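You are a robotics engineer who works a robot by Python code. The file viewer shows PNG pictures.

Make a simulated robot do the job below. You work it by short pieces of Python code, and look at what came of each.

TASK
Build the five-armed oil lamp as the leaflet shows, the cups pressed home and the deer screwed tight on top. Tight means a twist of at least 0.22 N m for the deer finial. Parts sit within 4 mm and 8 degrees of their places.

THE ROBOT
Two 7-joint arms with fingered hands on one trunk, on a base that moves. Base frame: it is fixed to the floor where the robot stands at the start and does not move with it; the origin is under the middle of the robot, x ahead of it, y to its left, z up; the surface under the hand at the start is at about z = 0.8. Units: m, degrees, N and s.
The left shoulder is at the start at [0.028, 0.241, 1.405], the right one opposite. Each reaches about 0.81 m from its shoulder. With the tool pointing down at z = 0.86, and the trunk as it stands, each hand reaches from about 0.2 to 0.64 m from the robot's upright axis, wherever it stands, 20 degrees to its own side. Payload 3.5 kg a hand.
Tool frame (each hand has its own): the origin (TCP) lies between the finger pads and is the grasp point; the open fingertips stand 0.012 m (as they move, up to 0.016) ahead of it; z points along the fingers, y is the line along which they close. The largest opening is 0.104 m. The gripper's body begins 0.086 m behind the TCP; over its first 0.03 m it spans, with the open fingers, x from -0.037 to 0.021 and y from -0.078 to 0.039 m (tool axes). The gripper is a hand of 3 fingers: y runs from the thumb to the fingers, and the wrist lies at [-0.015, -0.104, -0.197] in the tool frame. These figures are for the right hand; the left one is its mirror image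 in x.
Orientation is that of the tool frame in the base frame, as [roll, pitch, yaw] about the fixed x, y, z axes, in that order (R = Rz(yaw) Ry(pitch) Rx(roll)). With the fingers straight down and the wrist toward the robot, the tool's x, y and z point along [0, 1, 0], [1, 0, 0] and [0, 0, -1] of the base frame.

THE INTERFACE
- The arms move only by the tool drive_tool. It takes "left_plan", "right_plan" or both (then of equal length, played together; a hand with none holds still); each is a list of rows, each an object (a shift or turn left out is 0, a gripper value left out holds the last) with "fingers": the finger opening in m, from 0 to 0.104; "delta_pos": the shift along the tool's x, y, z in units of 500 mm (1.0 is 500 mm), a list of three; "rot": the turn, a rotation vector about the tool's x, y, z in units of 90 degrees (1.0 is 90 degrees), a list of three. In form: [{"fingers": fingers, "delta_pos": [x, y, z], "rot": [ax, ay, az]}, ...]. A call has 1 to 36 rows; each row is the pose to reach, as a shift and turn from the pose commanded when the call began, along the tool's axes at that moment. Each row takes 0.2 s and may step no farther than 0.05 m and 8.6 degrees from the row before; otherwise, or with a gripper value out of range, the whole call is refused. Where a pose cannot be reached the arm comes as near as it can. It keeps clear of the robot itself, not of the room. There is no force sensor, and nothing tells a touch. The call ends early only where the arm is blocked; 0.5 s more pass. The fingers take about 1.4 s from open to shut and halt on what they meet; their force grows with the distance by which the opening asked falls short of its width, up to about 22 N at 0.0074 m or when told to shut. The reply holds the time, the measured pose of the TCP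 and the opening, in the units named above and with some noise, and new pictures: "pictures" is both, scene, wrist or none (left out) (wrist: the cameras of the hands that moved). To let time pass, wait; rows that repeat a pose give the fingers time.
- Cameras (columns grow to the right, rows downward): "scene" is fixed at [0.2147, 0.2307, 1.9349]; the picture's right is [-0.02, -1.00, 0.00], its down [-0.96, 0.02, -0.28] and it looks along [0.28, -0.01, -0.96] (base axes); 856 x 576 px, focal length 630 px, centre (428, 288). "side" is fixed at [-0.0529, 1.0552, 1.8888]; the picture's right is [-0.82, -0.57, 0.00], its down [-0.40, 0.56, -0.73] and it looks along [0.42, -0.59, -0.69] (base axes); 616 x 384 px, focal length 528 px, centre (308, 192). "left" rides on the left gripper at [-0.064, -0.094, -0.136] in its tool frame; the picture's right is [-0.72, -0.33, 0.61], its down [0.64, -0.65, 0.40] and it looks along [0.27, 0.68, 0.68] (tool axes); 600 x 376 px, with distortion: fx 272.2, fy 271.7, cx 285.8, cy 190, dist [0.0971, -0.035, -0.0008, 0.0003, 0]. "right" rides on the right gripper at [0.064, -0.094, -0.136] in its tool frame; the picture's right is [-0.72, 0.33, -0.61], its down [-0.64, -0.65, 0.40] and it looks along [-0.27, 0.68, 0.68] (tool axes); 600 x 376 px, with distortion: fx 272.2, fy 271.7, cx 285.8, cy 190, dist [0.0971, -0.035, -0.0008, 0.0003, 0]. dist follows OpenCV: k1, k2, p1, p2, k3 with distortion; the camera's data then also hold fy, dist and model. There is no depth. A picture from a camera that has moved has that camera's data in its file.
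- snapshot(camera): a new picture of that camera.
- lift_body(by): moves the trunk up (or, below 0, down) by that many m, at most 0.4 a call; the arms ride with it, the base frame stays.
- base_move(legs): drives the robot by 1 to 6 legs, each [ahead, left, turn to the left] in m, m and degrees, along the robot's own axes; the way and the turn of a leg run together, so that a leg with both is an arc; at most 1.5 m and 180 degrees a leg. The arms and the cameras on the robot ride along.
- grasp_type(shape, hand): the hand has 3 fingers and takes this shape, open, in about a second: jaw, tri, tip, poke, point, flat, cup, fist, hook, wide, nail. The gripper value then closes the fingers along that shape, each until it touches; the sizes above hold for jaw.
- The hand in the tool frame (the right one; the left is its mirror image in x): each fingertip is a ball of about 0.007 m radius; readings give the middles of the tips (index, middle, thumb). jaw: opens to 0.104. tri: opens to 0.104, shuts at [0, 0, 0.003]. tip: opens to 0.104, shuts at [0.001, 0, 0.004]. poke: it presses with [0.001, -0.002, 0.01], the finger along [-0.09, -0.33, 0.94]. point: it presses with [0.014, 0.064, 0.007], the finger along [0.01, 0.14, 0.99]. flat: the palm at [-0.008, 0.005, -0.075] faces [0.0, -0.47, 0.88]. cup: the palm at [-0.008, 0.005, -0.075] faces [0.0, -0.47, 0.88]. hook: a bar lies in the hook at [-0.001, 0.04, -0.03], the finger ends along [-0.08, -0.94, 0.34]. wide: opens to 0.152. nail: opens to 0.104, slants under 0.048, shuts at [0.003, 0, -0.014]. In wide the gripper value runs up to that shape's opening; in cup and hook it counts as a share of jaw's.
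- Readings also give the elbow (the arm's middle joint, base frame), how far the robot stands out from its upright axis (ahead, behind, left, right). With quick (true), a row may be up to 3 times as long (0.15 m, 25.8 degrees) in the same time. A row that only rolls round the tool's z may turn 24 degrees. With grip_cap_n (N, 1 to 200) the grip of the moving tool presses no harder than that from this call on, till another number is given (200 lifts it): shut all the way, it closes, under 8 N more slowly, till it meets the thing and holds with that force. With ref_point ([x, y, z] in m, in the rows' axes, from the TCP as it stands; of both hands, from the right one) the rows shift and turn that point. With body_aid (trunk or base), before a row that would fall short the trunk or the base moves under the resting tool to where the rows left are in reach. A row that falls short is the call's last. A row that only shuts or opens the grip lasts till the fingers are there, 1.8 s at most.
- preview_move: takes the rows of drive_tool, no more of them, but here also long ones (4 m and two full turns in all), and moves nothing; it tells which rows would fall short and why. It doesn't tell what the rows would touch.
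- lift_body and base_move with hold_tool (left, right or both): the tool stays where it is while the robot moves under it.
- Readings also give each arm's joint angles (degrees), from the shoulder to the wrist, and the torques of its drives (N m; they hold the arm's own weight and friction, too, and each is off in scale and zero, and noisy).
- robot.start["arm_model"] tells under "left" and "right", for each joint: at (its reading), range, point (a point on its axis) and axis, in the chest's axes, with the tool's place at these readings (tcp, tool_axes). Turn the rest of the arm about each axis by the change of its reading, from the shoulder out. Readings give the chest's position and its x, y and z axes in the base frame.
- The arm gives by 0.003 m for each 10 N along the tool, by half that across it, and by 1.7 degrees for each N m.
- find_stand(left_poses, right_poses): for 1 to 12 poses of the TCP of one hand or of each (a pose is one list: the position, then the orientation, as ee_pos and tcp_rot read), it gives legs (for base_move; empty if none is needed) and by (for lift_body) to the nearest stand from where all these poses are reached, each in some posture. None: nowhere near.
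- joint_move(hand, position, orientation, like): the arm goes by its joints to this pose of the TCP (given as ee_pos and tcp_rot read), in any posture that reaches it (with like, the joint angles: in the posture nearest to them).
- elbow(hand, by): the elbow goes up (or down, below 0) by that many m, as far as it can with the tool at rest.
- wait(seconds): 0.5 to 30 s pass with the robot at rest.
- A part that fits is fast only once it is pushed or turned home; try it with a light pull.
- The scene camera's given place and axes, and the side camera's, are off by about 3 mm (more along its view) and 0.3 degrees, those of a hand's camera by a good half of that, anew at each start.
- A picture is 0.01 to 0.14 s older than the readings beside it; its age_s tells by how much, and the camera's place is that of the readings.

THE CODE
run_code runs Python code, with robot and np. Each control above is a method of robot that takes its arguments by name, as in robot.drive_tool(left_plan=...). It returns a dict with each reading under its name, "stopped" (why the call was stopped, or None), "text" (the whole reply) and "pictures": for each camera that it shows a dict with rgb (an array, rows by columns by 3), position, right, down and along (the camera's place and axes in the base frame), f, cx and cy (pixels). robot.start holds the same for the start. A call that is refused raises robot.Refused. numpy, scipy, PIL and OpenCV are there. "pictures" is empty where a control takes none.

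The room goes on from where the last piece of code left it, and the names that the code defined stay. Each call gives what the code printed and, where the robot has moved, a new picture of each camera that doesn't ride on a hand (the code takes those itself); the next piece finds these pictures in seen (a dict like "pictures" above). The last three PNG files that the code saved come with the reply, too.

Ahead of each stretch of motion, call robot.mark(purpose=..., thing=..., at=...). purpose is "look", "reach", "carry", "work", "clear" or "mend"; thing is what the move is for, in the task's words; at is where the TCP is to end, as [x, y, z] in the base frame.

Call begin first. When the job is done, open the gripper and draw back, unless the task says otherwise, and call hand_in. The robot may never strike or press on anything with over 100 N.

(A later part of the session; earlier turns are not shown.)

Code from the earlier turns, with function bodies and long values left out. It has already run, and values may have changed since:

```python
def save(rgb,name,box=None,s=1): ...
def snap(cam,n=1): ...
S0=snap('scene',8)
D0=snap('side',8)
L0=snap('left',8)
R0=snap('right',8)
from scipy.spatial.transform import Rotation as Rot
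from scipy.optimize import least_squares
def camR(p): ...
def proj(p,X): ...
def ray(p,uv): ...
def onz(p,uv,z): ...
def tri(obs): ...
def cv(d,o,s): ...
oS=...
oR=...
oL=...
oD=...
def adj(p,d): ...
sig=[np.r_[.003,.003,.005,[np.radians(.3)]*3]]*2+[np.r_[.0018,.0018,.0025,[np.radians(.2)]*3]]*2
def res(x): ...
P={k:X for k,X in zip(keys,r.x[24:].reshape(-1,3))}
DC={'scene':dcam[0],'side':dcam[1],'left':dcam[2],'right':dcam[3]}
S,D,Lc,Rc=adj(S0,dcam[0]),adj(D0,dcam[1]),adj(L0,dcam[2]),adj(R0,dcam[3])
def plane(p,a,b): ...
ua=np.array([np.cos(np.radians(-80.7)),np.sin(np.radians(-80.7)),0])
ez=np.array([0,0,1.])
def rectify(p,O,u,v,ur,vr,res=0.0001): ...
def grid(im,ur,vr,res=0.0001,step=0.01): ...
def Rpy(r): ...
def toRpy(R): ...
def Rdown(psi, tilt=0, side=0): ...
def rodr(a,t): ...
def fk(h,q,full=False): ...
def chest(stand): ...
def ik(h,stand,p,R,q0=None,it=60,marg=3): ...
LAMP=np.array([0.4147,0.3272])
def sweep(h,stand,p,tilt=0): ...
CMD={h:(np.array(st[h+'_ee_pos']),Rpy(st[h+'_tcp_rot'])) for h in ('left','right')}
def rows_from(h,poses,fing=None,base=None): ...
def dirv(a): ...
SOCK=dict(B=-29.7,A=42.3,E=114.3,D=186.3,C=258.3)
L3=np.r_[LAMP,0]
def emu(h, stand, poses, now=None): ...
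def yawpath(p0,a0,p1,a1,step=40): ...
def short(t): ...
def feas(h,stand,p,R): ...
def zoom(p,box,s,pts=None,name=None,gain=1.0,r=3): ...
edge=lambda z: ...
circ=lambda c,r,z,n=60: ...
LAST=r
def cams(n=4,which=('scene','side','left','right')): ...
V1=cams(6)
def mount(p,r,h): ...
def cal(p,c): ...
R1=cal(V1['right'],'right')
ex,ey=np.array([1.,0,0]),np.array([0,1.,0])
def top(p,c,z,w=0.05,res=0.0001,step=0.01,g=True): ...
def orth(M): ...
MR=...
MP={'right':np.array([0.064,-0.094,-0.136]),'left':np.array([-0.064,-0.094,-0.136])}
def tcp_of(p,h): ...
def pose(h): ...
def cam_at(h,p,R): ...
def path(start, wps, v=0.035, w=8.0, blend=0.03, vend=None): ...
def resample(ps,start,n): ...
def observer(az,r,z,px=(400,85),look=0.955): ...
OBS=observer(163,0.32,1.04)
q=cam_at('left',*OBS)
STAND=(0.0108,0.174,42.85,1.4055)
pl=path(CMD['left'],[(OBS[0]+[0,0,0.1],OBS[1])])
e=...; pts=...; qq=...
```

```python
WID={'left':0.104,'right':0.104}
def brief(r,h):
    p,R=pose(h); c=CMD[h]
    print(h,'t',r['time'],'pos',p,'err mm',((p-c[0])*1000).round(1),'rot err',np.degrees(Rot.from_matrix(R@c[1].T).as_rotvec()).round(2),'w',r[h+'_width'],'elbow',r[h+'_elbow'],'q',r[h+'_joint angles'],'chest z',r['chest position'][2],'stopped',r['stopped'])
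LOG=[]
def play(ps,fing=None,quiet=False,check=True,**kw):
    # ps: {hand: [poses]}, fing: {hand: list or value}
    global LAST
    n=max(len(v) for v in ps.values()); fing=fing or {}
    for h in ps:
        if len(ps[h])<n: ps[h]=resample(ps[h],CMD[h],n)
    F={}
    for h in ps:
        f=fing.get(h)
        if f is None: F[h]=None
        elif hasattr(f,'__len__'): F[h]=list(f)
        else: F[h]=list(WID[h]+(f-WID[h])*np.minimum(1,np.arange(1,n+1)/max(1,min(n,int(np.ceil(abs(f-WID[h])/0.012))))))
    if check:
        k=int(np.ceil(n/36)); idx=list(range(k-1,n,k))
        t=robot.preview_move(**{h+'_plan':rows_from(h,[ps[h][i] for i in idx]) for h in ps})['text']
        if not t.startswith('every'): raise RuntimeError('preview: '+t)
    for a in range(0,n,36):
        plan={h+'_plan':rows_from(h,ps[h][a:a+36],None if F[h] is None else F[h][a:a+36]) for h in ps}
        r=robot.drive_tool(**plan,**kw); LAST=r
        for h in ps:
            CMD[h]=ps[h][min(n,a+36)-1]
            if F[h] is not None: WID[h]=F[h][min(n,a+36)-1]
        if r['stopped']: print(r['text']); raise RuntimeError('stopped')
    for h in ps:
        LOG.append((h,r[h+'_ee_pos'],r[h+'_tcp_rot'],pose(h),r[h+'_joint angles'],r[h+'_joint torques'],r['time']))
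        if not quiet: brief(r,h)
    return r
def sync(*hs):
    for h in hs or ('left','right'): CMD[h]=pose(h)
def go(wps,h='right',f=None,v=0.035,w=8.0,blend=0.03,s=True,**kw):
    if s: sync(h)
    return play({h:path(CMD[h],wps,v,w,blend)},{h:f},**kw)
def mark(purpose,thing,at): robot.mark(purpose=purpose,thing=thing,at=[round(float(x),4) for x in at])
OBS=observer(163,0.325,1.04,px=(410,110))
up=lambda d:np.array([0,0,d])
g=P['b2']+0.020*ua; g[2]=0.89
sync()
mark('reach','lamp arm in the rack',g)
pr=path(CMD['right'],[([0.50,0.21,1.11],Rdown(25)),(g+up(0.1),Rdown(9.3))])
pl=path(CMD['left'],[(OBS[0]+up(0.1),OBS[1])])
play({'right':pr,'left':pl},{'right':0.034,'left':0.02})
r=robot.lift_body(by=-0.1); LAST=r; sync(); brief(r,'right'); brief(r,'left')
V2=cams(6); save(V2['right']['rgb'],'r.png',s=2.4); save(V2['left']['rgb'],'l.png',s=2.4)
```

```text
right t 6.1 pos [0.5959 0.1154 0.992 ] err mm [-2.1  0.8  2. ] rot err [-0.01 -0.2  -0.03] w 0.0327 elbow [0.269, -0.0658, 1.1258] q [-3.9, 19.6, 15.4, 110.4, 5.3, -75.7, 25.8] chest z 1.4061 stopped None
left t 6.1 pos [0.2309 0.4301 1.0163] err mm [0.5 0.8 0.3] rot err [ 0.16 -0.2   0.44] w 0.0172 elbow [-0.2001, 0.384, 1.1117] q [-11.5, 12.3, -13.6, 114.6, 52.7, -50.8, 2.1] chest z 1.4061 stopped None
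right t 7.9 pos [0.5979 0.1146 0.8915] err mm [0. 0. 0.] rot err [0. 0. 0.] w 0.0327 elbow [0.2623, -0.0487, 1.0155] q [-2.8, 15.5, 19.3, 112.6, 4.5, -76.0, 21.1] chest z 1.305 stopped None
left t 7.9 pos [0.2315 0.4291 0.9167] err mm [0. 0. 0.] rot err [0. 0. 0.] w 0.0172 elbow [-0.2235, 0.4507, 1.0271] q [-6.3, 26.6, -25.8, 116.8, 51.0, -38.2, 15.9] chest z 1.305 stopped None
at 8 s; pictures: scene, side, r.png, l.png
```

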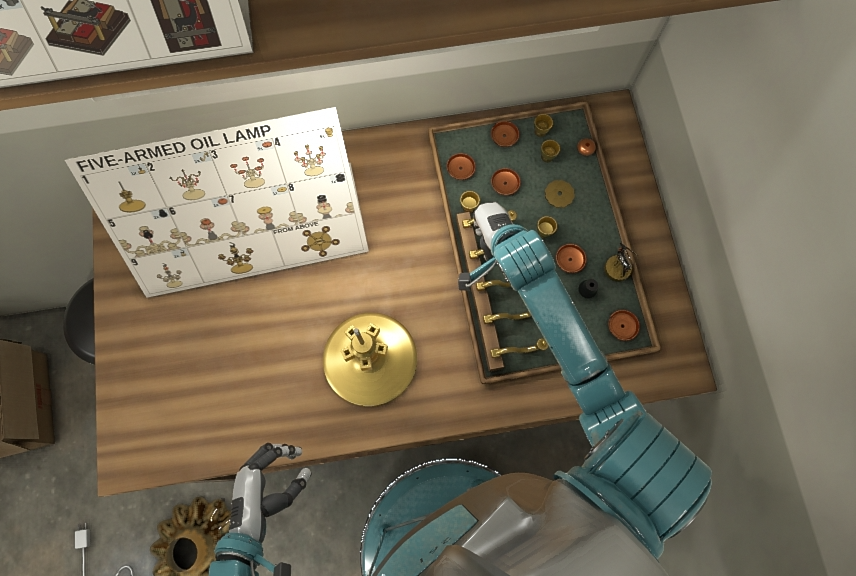

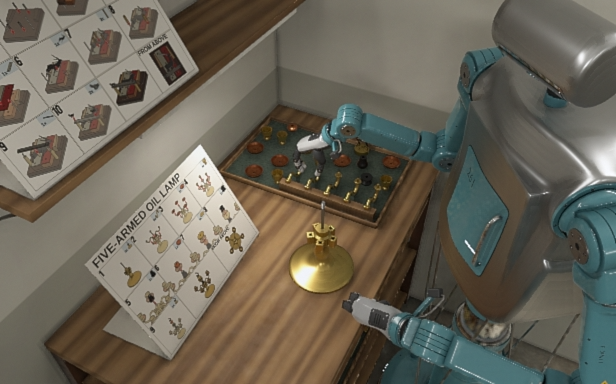

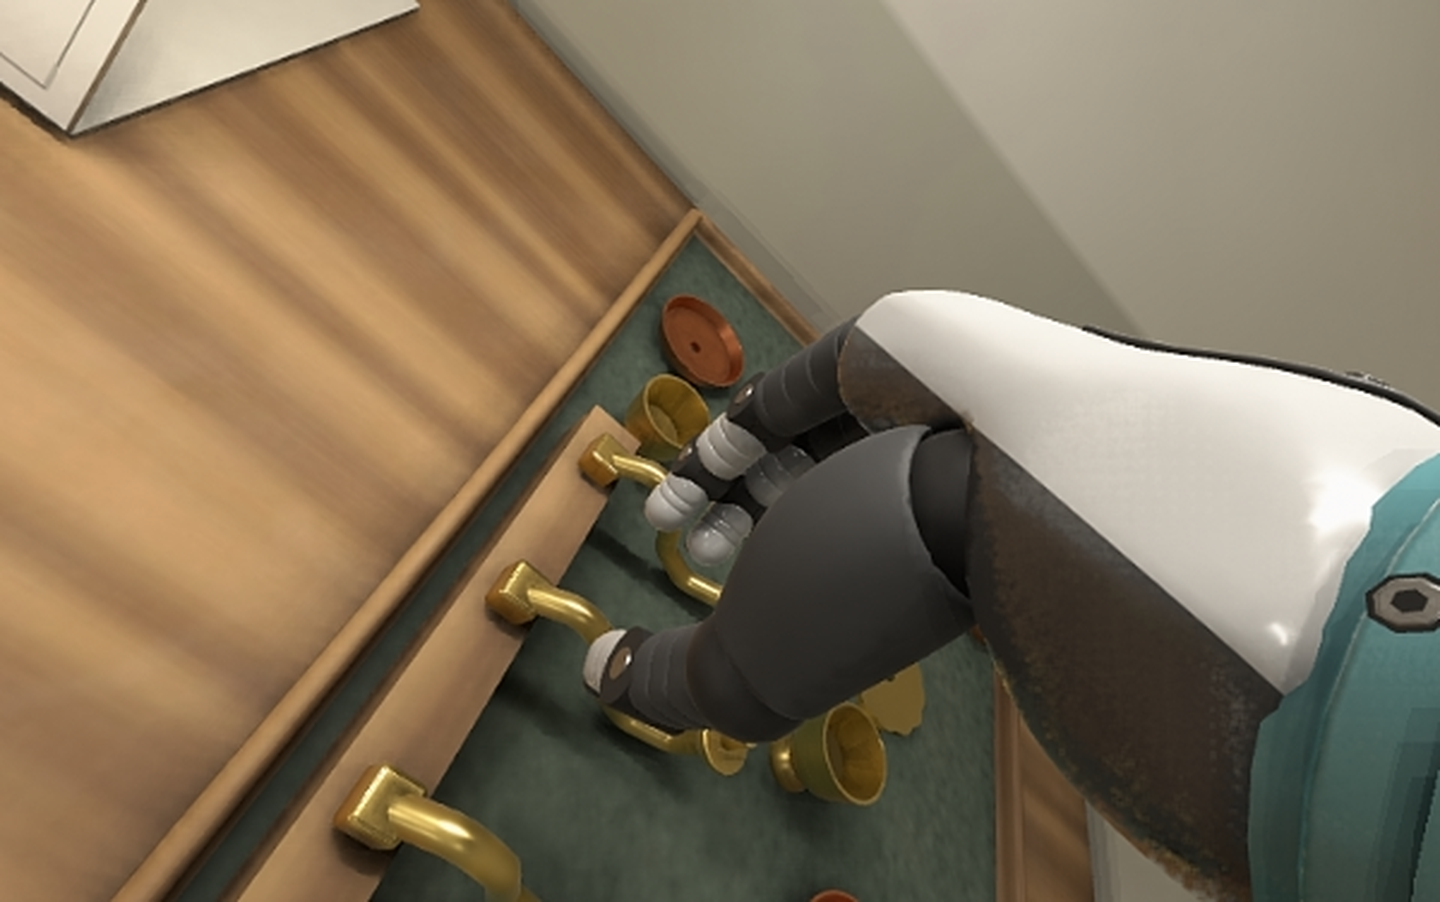

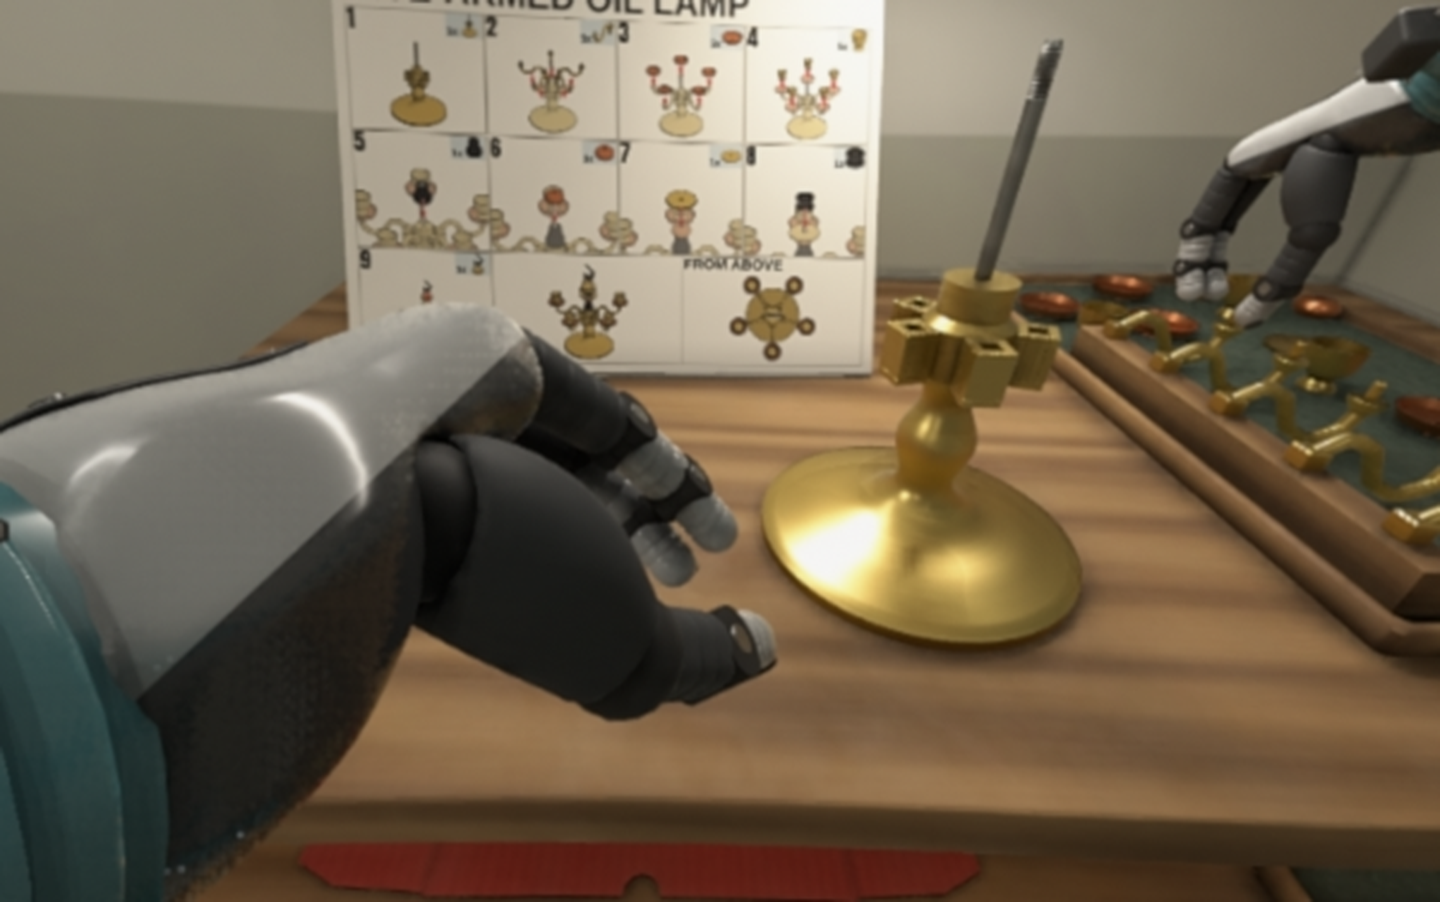

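```python
R2=cal(V2['right'],'right'); L2=cal(V2['left'],'left'); S2=cal(V2['scene'],'scene'); D2=cal(V2['side'],'side')
print(LAST['text'])
sq=lambda c,a,w,z:np.array([np.r_[c[:2],z]+w/2*(i*dirv(a)+j*dirv(a+90)) for i,j in [(1,1),(1,-1),(-1,-1),(-1,1)]])
pts=[((255,0,0),np.array(list(P.values())))]+[((0,255,255),sq(P[k],-80.7,0.012,0.843)) for k in ('b1','b2','b3')]
zoom(R2,(125,110,385,376),5,pts,'a.png')
pts=[((255,0,0),np.array(list(P.values())))]+[((0,255,255),sq(L3+0.0285*dirv(a),a,0.0165,0.9285)) for a in SOCK.values()]
zoom(L2,(350,5,480,185),7,pts,'b.png',r=2)
save(top(S2,LAMP,0.9285),'c.png')
```

```text
time: 7.9
left_ee_pos: [0.2302, 0.4286, 0.9178]
left_tcp_rot: [166.7, 44.8, 108.2]
left_width: 0.0172
left_shape: jaw
left_fingertips: [[-0.0056, 0.0174, 0.0037], [0.0112, 0.017, 0.0038], [0.0015, -0.0181, 0.0032]]
left_joint angles: [-6.3, 26.6, -25.8, 116.8, 51.0, -38.2, 15.9]
left_joint torques: [3.97, 1.87, 1.57, 4.96, 0.41, 0.71, -0.08]
left_elbow: [-0.2235, 0.4507, 1.0271]
right_ee_pos: [0.5981, 0.1184, 0.8903]
right_tcp_rot: [179.9, 0.0, 99.1]
right_width: 0.0327
right_shape: jaw
right_fingertips: [[0.0052, 0.024, 0.0042], [-0.0111, 0.0235, 0.0037], [0.0003, -0.0246, 0.0032]]
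right_joint angles: [-2.8, 15.5, 19.3, 112.6, 4.5, -76.0, 21.1]
right_joint torques: [4.29, 4.94, 1.64, 5.46, -0.05, 0.75, 0.22]
right_elbow: [0.2623, -0.0487, 1.0155]
trunk travel left (down, up): [-0.399, 0.355]
robot x, y, heading: [0.0061, 0.1707, 42.8]
stands out: [0.445, 0.24, 0.435, 0.49]
chest position: [0.0245, 0.1841, 1.305]
chest axes: [[0.7311, 0.6795, -0.0614], [-0.6808, 0.7325, 0.0], [0.045, 0.0418, 0.9981]]
at 8 s; pictures: a.png, b.png, c.png
```

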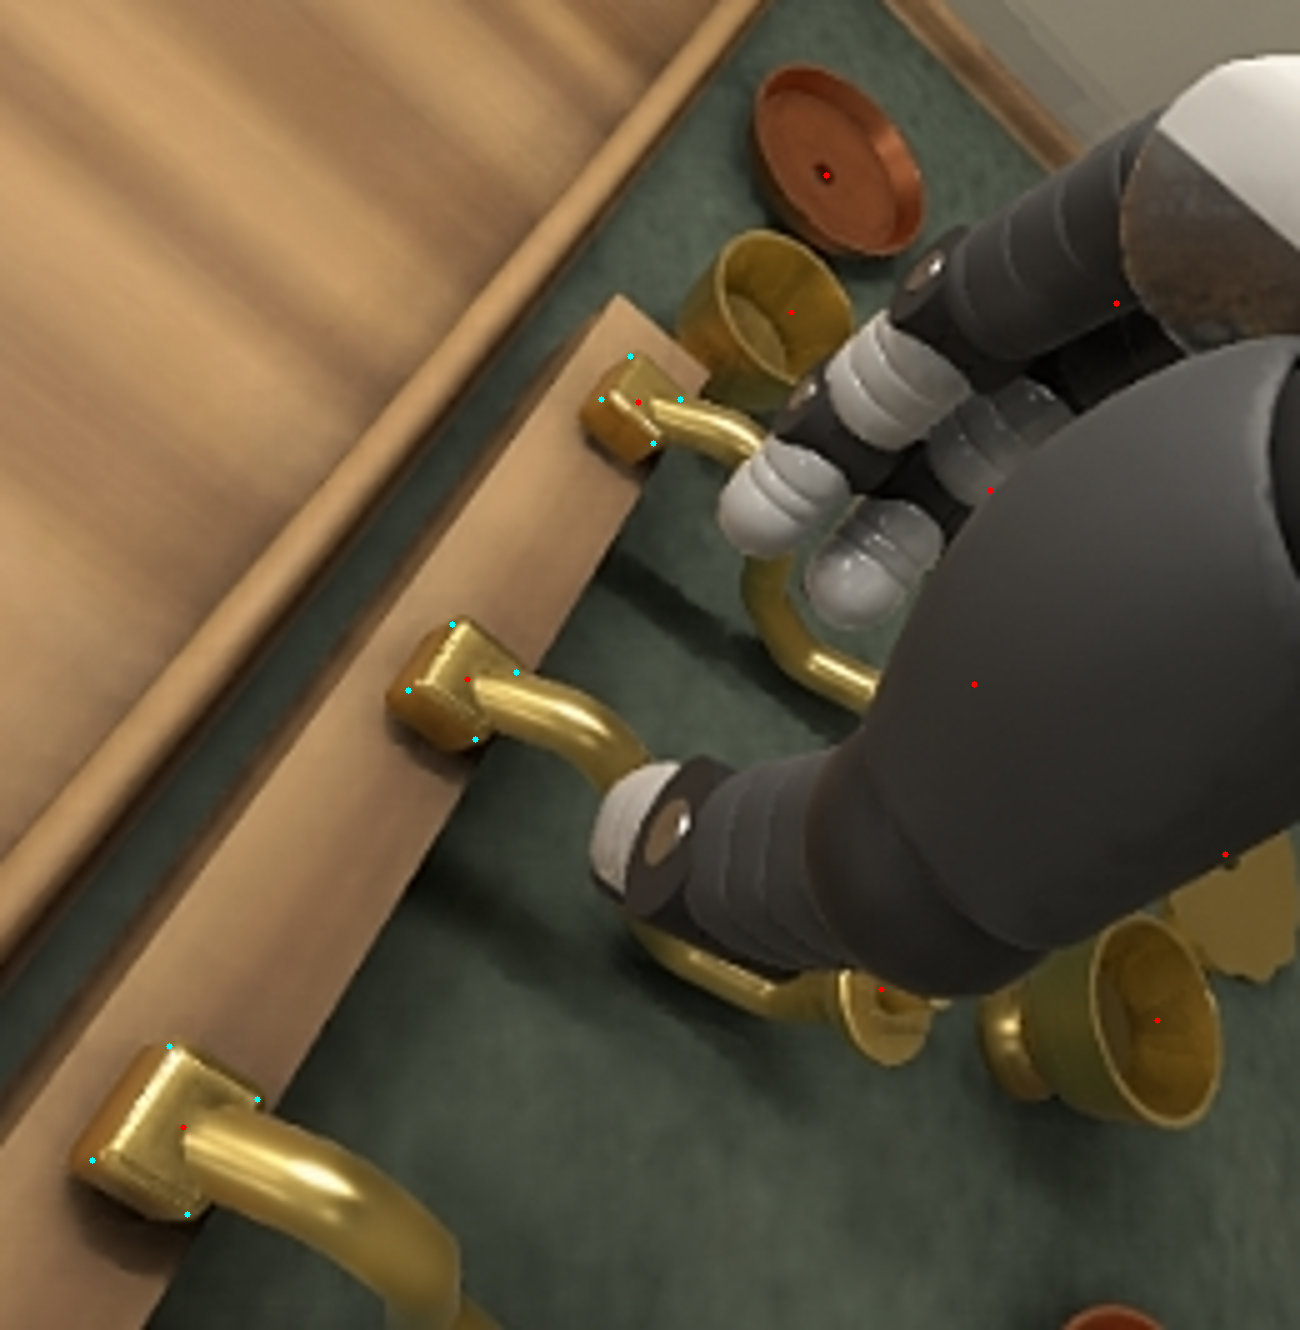

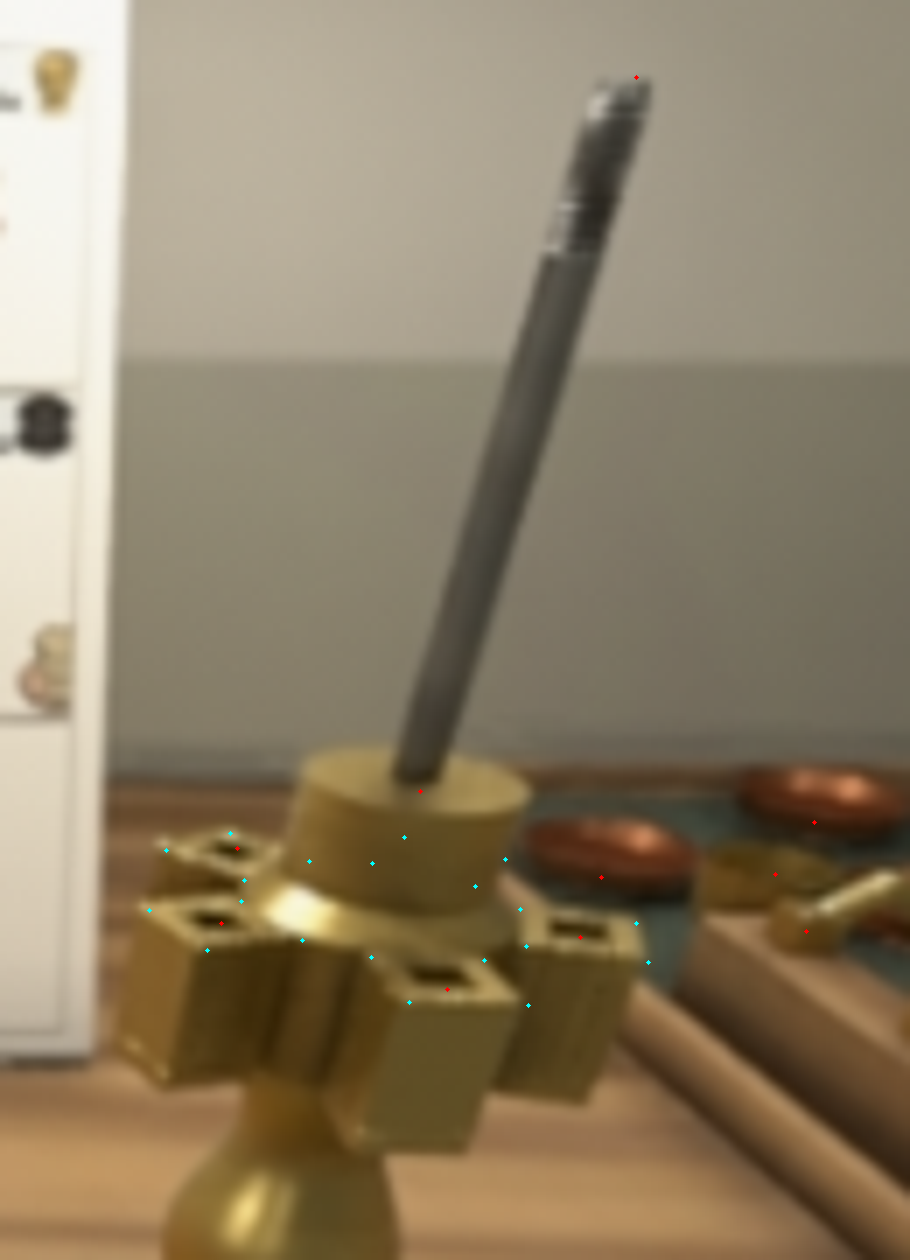

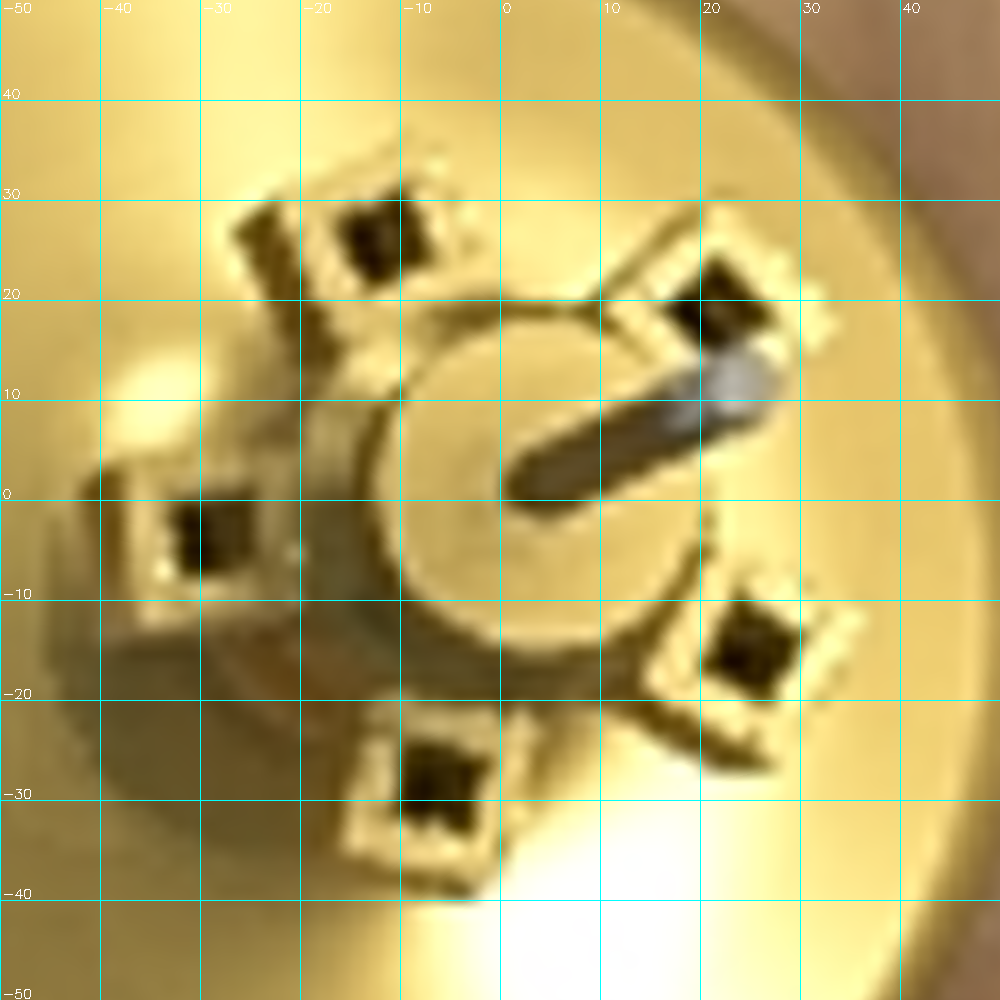

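```python
def showlog(h):
    A=[]
    for hh,ee,rp,(p,R),q,tq,t in LOG:
        if hh==h: A.append(np.r_[R.T@(np.array(ee)-p)*1000,np.degrees(Rot.from_matrix(R.T@Rpy(rp)).as_rotvec())])
    return np.array(A)
for r,pc in ((robot.start,{'left':L0,'right':R0}),(LAST,V2)):
    for h in ('left','right'):
        LOG.append((h,r[h+'_ee_pos'],r[h+'_tcp_rot'],tcp_of(pc[h],h),r[h+'_joint angles'],r[h+'_joint torques'],r['time']))
        p,R=fk(h,r[h+'_joint angles']); C=np.array(r['chest axes']).T; pf=C@p+r['chest position']; pc_,Rc2=tcp_of(pc[h],h)
        print(h,'fk-cam',Rc2.T@(pf-pc_)*1000)
print(showlog('right')); print(showlog('left'))
def ball(c,r,p,n=24):
    d=c-p['position']; d/=np.linalg.norm(d); a=np.cross(d,ez); a/=np.linalg.norm(a); b=np.cross(d,a)
    t=np.linspace(0,6.283,n)[:,None]; return c+r*(np.cos(t)*a+np.sin(t)*b)
p,R=tcp_of(V2['right'],'right'); tips=[p+R@np.array(t) for t in LAST['right_fingertips']]
zoom(R2,(225,175,335,305),9,[((255,0,0),np.vstack([ball(t,0.007,R2) for t in tips]))],'a.png',r=2)
p,R=tcp_of(R0,'right'); tips=[p+R@np.array(t) for t in robot.start['right_fingertips']]
zoom(Rc,(195,150,345,376),5,[((255,0,0),np.vstack([ball(t,0.007,Rc) for t in tips]))],'b.png',r=2)
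p,R=tcp_of(V2['right'],'right'); tips=[p+R@np.array(t) for t in LAST['right_fingertips']]
zoom(L2,(465,60,600,200),8,[((255,0,0),np.vstack([ball(t,0.007,L2) for t in tips]))],'c.png',r=2)
```

```text
left fk-cam [-1.5263 -1.594  -0.4539]
right fk-cam [ 1.0665 -0.3098  0.6487]
left fk-cam [-0.7906 -1.8381 -0.7469]
right fk-cam [ 1.7179 -0.3101  1.3289]
[[ 1.5103  0.991  -0.1197  0.1981 -0.0532  0.1734]
 [ 3.2324 -0.4242  1.3802  0.1699 -0.098  -0.0782]
 [ 3.6714  0.814   1.1581  0.1022  0.1161  0.1504]]
[[ 0.2436 -2.0213 -0.2614  0.1334 -0.0419  0.0243]
 [ 0.8115 -0.7809  0.255  -0.0921  0.0514 -0.0549]
 [-0.8183 -1.2029 -0.999   0.0381  0.0314 -0.0832]]
at 8 s; pictures: a.png, b.png, c.png
```

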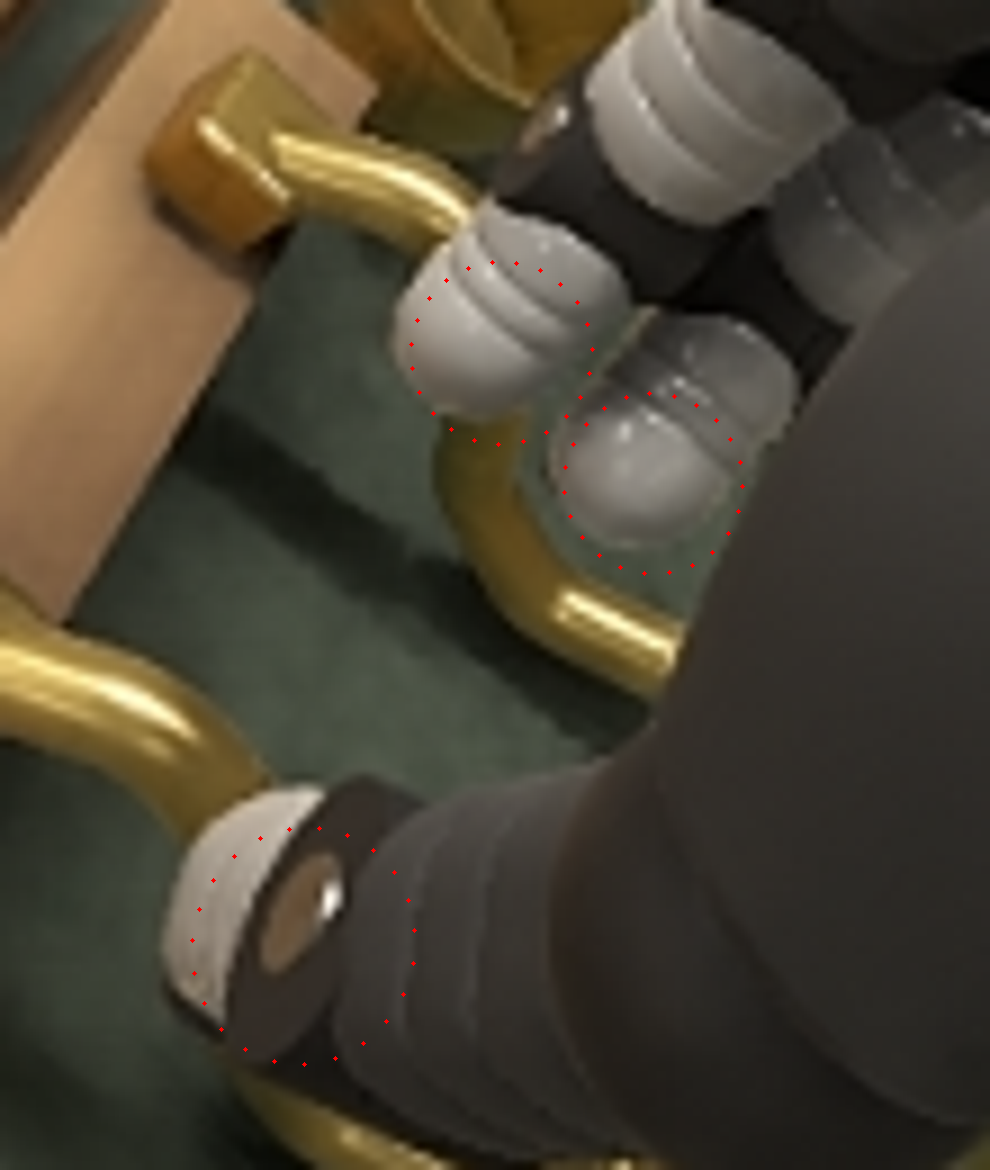

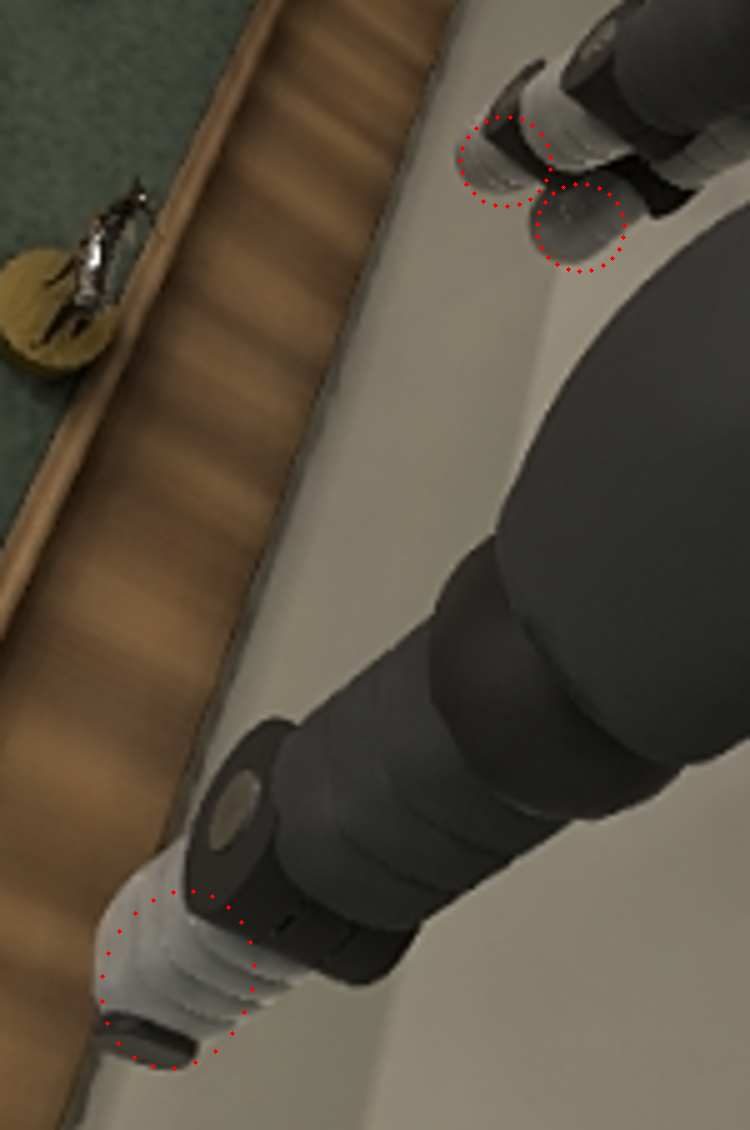

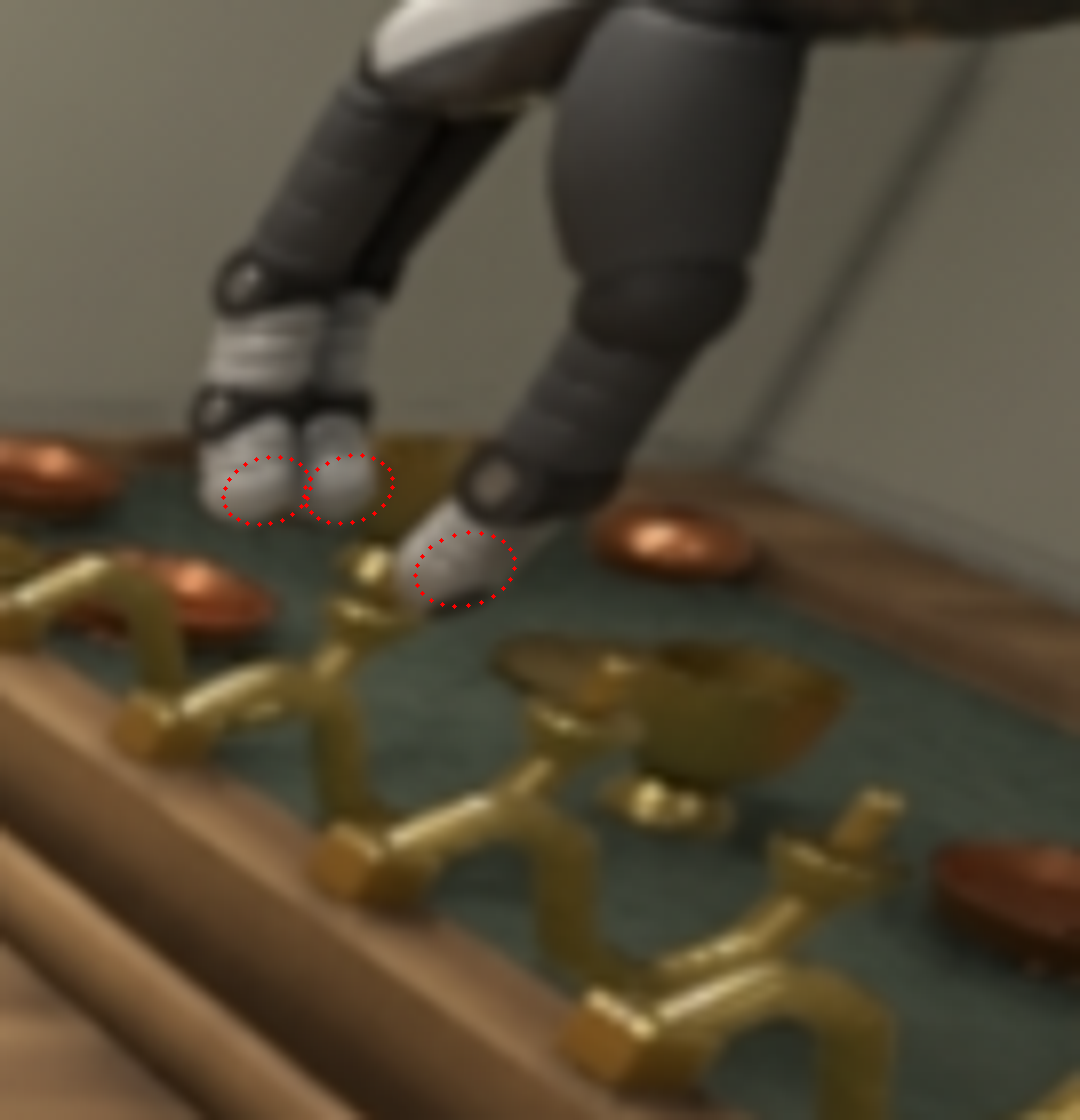

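```python
MP={'right':np.array([0.062,-0.094,-0.1369]),'left':np.array([-0.0634,-0.0925,-0.1355])}
def unrect(p,c,z,uv,w=0.05,res=0.0001): return proj(p,[c[0]-w+uv[0]*res,c[1]+w-uv[1]*res,z])[0]
for k,uv in dict(sE=(383,241),sA=(718,308),sB=(752,650),sC=(440,787),sD=(212,534)).items(): oS[k]=unrect(S2,LAMP,0.9285,uv)
oS['lbr']=np.array((368.5,251.5)); oD['lbr']=np.array((80+897/5,140+463/5)); oL['lbr']=np.array((270+179/3.5,858/3.5))
oS['ltl']=np.array((65,160.2)); oD['ltl']=np.array((80+24/5,140+623/5))
oS['lbl']=np.array((147,298.)); oD['lbl']=np.array((80+453/5,140+1102/5))
o1=cv(dict(sE=(388,277),sA=(717,265),sB=(817,578),sC=(549,826),sD=(258,635),rod=(1062,273),foot=(628,480)),(140,245),12)
o1.update(cv(dict(ltl=(717,30),lbl=(435,228),lbr=(628,639)),(0,0),2.4))
o2l=cv(dict(sA=(225,850),sE=(208,919),sD=(440,975),sC=(578,929),rod=(628,83),foot=(416,778)),(350,5),7)
o2r=cv(dict(d1=(825,174),c1=(786,310),c4=(1157,1023),disc=(1228,862),b1=(640,398),b2=(468,675),b3=(181,1122)),(125,110),5)
o2r['lbr']=np.array((72,134))/2.4
VIEWS=[('scene',S0,oS),('side',D0,oD),('left',L0,oL),('right',R0,oR),('right',V1['right'],o1),('left',V2['left'],o2l),('right',V2['right'],o2r)]
CN=['scene','side','left','right']
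def bundle(VIEWS,pn=0.0001,verbose=True):
    global DC,P
    keys=sorted(k for k in set().union(*[set(o) for c,p,o in VIEWS]) if sum(k in o for c,p,o in VIEWS)>1)
    X0=np.array([P[k] if k in P else tri([(cal(p,c),o[k]) for c,p,o in VIEWS if k in o])[0] for k in keys]); nv=len(VIEWS)
    sk=[keys.index('s'+s) for s in SOCK]; sa=np.array(list(SOCK.values()))
    def res(x):
        d=x[:24].reshape(4,6); lam=x[24:29]; dv=x[29:29+3*nv].reshape(nv,3); X=x[29+3*nv:].reshape(-1,3); r=[(d/np.array(sig)).ravel(),dv.ravel()/pn]
        for i,(c,p,o) in enumerate(VIEWS):
            q=adj(p,d[CN.index(c)]); q['position']=q['position']+dv[i]; idx=[j for j,k in enumerate(keys) if k in o]
            sg=np.array([0.7 if keys[j][0] in 'blc' and keys[j]!='ball' else 0.25 for j in idx])[:,None]
            r.append(((proj(q,X[idx])-np.array([o[keys[j]] for j in idx]))/sg).ravel())
        a=np.radians(sa)+lam[4]
        r.append((X[sk]-np.c_[lam[0]+lam[3]*np.cos(a),lam[1]+lam[3]*np.sin(a),np.full(5,lam[2])]).ravel()/5e-5)
        for k in ('rod','foot'): r.append((X[keys.index(k),:2]-lam[:2])/1e-4)
        for grp in ('d1 d2 d3 d4 d5','c1 c2 c3 c4 c5','f1 f2 f3 f4 f5','b1 b2 b3 b4 b5'):
            z=X[[keys.index(k) for k in grp.split()],2]; r.append((z-z.mean())/3e-4)
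        return np.concatenate(r)
    x0=np.r_[np.array([DC[c] for c in CN]).ravel(),LAMP,0.9285,0.0285,0,np.zeros(3*nv),X0.ravel()]
    r=least_squares(res,x0,loss='soft_l1',f_scale=2,x_scale=0.001,max_nfev=60); x=r.x
    DC={c:x[6*i:6*i+6] for i,c in enumerate(CN)}; X=x[29+3*nv:].reshape(-1,3); P.update({k:X[i] for i,k in enumerate(keys)})
    print('cost',r.cost,'lamp',x[24:28],np.degrees(x[28])); print(np.c_[x[:24].reshape(4,6)[:,:3]*1000,np.degrees(x[:24].reshape(4,6)[:,3:])].round(2)); print('view shifts',(x[29:29+3*nv].reshape(nv,3)*1000).round(1).tolist())
    if verbose:
        for i,(c,p,o) in enumerate(VIEWS):
            q=cal(p,c); q['position']=q['position']+x[29+3*i:32+3*i]
            print(c,{k:tuple((proj(q,P[k])[0]-o[k]).round(1).tolist()) for k in o if k in P and np.linalg.norm(proj(q,P[k])[0]-o[k])>0.45})
    return x[24:29]
bundle(VIEWS,0.001,False); lam=bundle(VIEWS,0.0001)
for k in sorted(P): print(k,P[k])
```

```text
cost 49.651264650387716 lamp [0.4141 0.3275 0.9289 0.0292] -0.20149187619588746
[[ 0.56 -0.71  0.12  0.01  0.24  0.39]
 [ 0.25  0.14 -0.55 -0.08  0.04 -0.18]
 [ 0.01  0.15 -2.58  0.09  0.03 -0.17]
 [-0.76  0.46  1.18  0.17 -0.17 -0.12]]
view shifts [[0.1, -0.1, 0.0], [-0.0, 0.0, 0.0], [0.3, 0.2, 0.1], [-0.3, 0.2, -0.3], [0.4, -0.2, 0.3], [-0.5, -0.4, 0.2], [0.1, 0.2, -0.3]]
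cost 53.69703043912207 lamp [0.4126 0.3276 0.9281 0.0291] -0.12232184562314519
[[ 0.44  0.6   1.11 -0.    0.24  0.3 ]
 [ 1.91  1.94 -0.3  -0.06  0.02 -0.26]
 [ 1.09  1.41 -2.73  0.07 -0.05 -0.22]
 [-2.29  1.15  1.21  0.21 -0.18 -0.21]]
view shifts [[-0.0, -0.0, -0.0], [-0.0, 0.0, -0.0], [0.0, 0.0, 0.0], [-0.0, 0.0, -0.0], [0.0, 0.0, 0.0], [-0.0, -0.0, -0.0], [-0.0, 0.0, -0.0]]
scene {'b1': (0.1, 0.8), 'b4': (0.1, 0.7), 'foot': (0.1, -0.6)}
side {'c4': (-0.1, -0.5), 'b5': (0.3, -0.6), 'lbr': (-0.6, 0.6)}
left {'c1': (-0.7, 0.2), 'c4': (-0.6, 0.2), 'b1': (-0.8, -0.6), 'b2': (-1.0, -0.2), 'b3': (-1.1, 0.1), 'b4': (-0.5, 0.5), 'lbr': (0.1, -0.6)}
right {'c4': (0.3, 0.3), 'b1': (0.1, -0.7), 'b2': (0.9, -0.0), 'b3': (1.1, 0.1), 'b4': (0.5, 0.2)}
right {'foot': (0.3, -0.5), 'lbr': (-0.1, 1.1)}
left {'sE': (0.6, 0.1), 'rod': (-0.3, -0.3)}
right {'c1': (0.4, 0.3), 'disc': (-0.0, -0.5), 'b2': (-0.4, 0.4)}
b1 [0.6532 0.1461 0.8446]
b2 [0.5929 0.1357 0.8446]
b3 [0.5323 0.1257 0.8446]
b4 [0.4703 0.1156 0.8447]
b5 [0.4094 0.1053 0.8446]
ball [ 0.8224 -0.1008  0.8248]
c1 [0.7015 0.1369 0.8418]
c2 [ 0.8627 -0.0143  0.8419]
c3 [ 0.8057 -0.0232  0.8418]
c4 [ 0.6468 -0.0051  0.8419]
c5 [ 0.423  -0.0288  0.8418]
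d1 [0.7841 0.1494 0.8105]
d2 [0.8538 0.0588 0.8107]
d3 [0.7496 0.0634 0.8107]
d4 [ 0.5901 -0.0496  0.8106]
d5 [ 0.4599 -0.1341  0.8107]
disc [ 0.7254 -0.0415  0.8106]
f1 [0.6683 0.0608 0.8433]
f2 [0.6073 0.051  0.8433]
f3 [0.5462 0.0411 0.8433]
f4 [0.4847 0.031  0.8433]
f5 [0.4239 0.021  0.8433]
foot [0.4124 0.3275 0.9481]
lbl [0.5366 0.7427 0.8011]
lbr [0.6191 0.3307 0.8004]
ltl [0.6836 0.7707 1.0629]
rod [0.4126 0.3276 1.0361]
sA [0.4341 0.3471 0.9281]
sB [0.4378 0.3131 0.9281]
sC [0.4066 0.2991 0.9281]
sD [0.3836 0.3244 0.9281]
sE [0.4006 0.3542 0.9281]
spool [ 0.4827 -0.0184  0.8271]
vase [ 0.5312 -0.076   0.8412]
at 8 s; pictures: none, as the robot has not moved
```

```python
TIPOBS=[(V2['right'],LAST['right_fingertips'][0],np.array((225,175))+np.array((478,335))/9),(V2['right'],LAST['right_fingertips'][1],np.array((225,175))+np.array((637,462))/9),
        (R0,robot.start['right_fingertips'][0],np.array((195,150))+np.array((497,158))/5),(R0,robot.start['right_fingertips'][1],np.array((195,150))+np.array((572,221))/5)]
def fit_mp():
    A=[]
    for hh,ee,rp,(p,R),q,tq,t in LOG:
        if hh=='right': A.append(R.T@(p+R@MPLOG(t)-np.array(ee)))
    return A
def tipres(mp):
    r=[]
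    for p,t,uv in TIPOBS:
        R=camR(p)@MR['right'].T; r.append(proj(cal(p,'right'),p['position']-R@mp+R@np.array(t))[0]-uv)
    return np.concatenate(r)
print(tipres(MP['right']))
r=least_squares(lambda mp:np.r_[tipres(mp)/0.7,(mp-np.array([0.0617,-0.0942,-0.1369]))/0.0006],MP['right']); print(r.x,tipres(r.x))
MP['right']=r.x; LOG.clear()
bb=np.array([P['b%d'%i][:2] for i in range(1,6)]); ff=np.array([P['f%d'%i][:2] for i in range(1,6)])
print(np.linalg.norm(ff-bb,axis=1),np.degrees(np.arctan2(*(ff-bb).T[::-1])),np.diff(bb,axis=0),np.diff(ff,axis=0))
```

```text
[ 1.6856  0.2696  0.765   0.6614  0.9483 -0.4422  0.8501  0.1955]
[ 0.0614 -0.094  -0.1373] [ 0.6986  0.0251 -0.2147  0.4112  0.0576 -0.6444 -0.0251 -0.0082]
[0.0866 0.0859 0.0857 0.0858 0.0856] [-79.9681 -80.3925 -80.6432 -80.3345 -80.244 ] [[-0.0603 -0.0103]
 [-0.0607 -0.01  ]
 [-0.062  -0.0101]
 [-0.0609 -0.0102]] [[-0.061  -0.0098]
 [-0.0611 -0.0099]
 [-0.0615 -0.0102]
 [-0.0608 -0.01  ]]
at 8 s; pictures: none, as the robot has not moved
```

```python
UA=dirv(-80.5); rackdir=dirv(9.4)
def blockpos(i): return np.r_[P['b3'][:2],0.8446]+(3-i)*0.0619*rackdir
def grip(f,h='right',cap=None,n=1):
    kw={} if cap is None else {'grip_cap_n':cap}
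    r=play({h:[CMD[h]]*n},{h:[f]*n},check=False,**kw); print('tips',r[h+'_fingertips']); return r
g=blockpos(2)+0.020*UA; g[2]=0.854
mark('reach','lamp arm in the rack',g)
r=go([(g,Rdown(9.5))],v=0.02,blend=0.01,pictures='wrist')
print(tcp_of(r['pictures']['right'],'right')[0],r['right_ee_pos'])
Va=snap('right',4); La=snap('left',4)
zoom(cal(Va,'right'),(170,170,370,376),6,name='a.png'); zoom(La,(465,90,600,220),8,name='b.png')
```

```text
right t 9.0 pos [0.5945 0.117  0.8516] err mm [-2.1  0.9 -2.4] rot err [-0.06  0.43  0.29] w 0.0327 elbow [0.2536, -0.047, 1.0113] q [-4.1, 14.4, 18.6, 106.9, 4.0, -69.0, 20.8] chest z 1.3049 stopped None
[0.5945 0.117  0.8516] [0.5965, 0.1162, 0.8531]
at 9 s; pictures: scene, side, a.png, b.png
```

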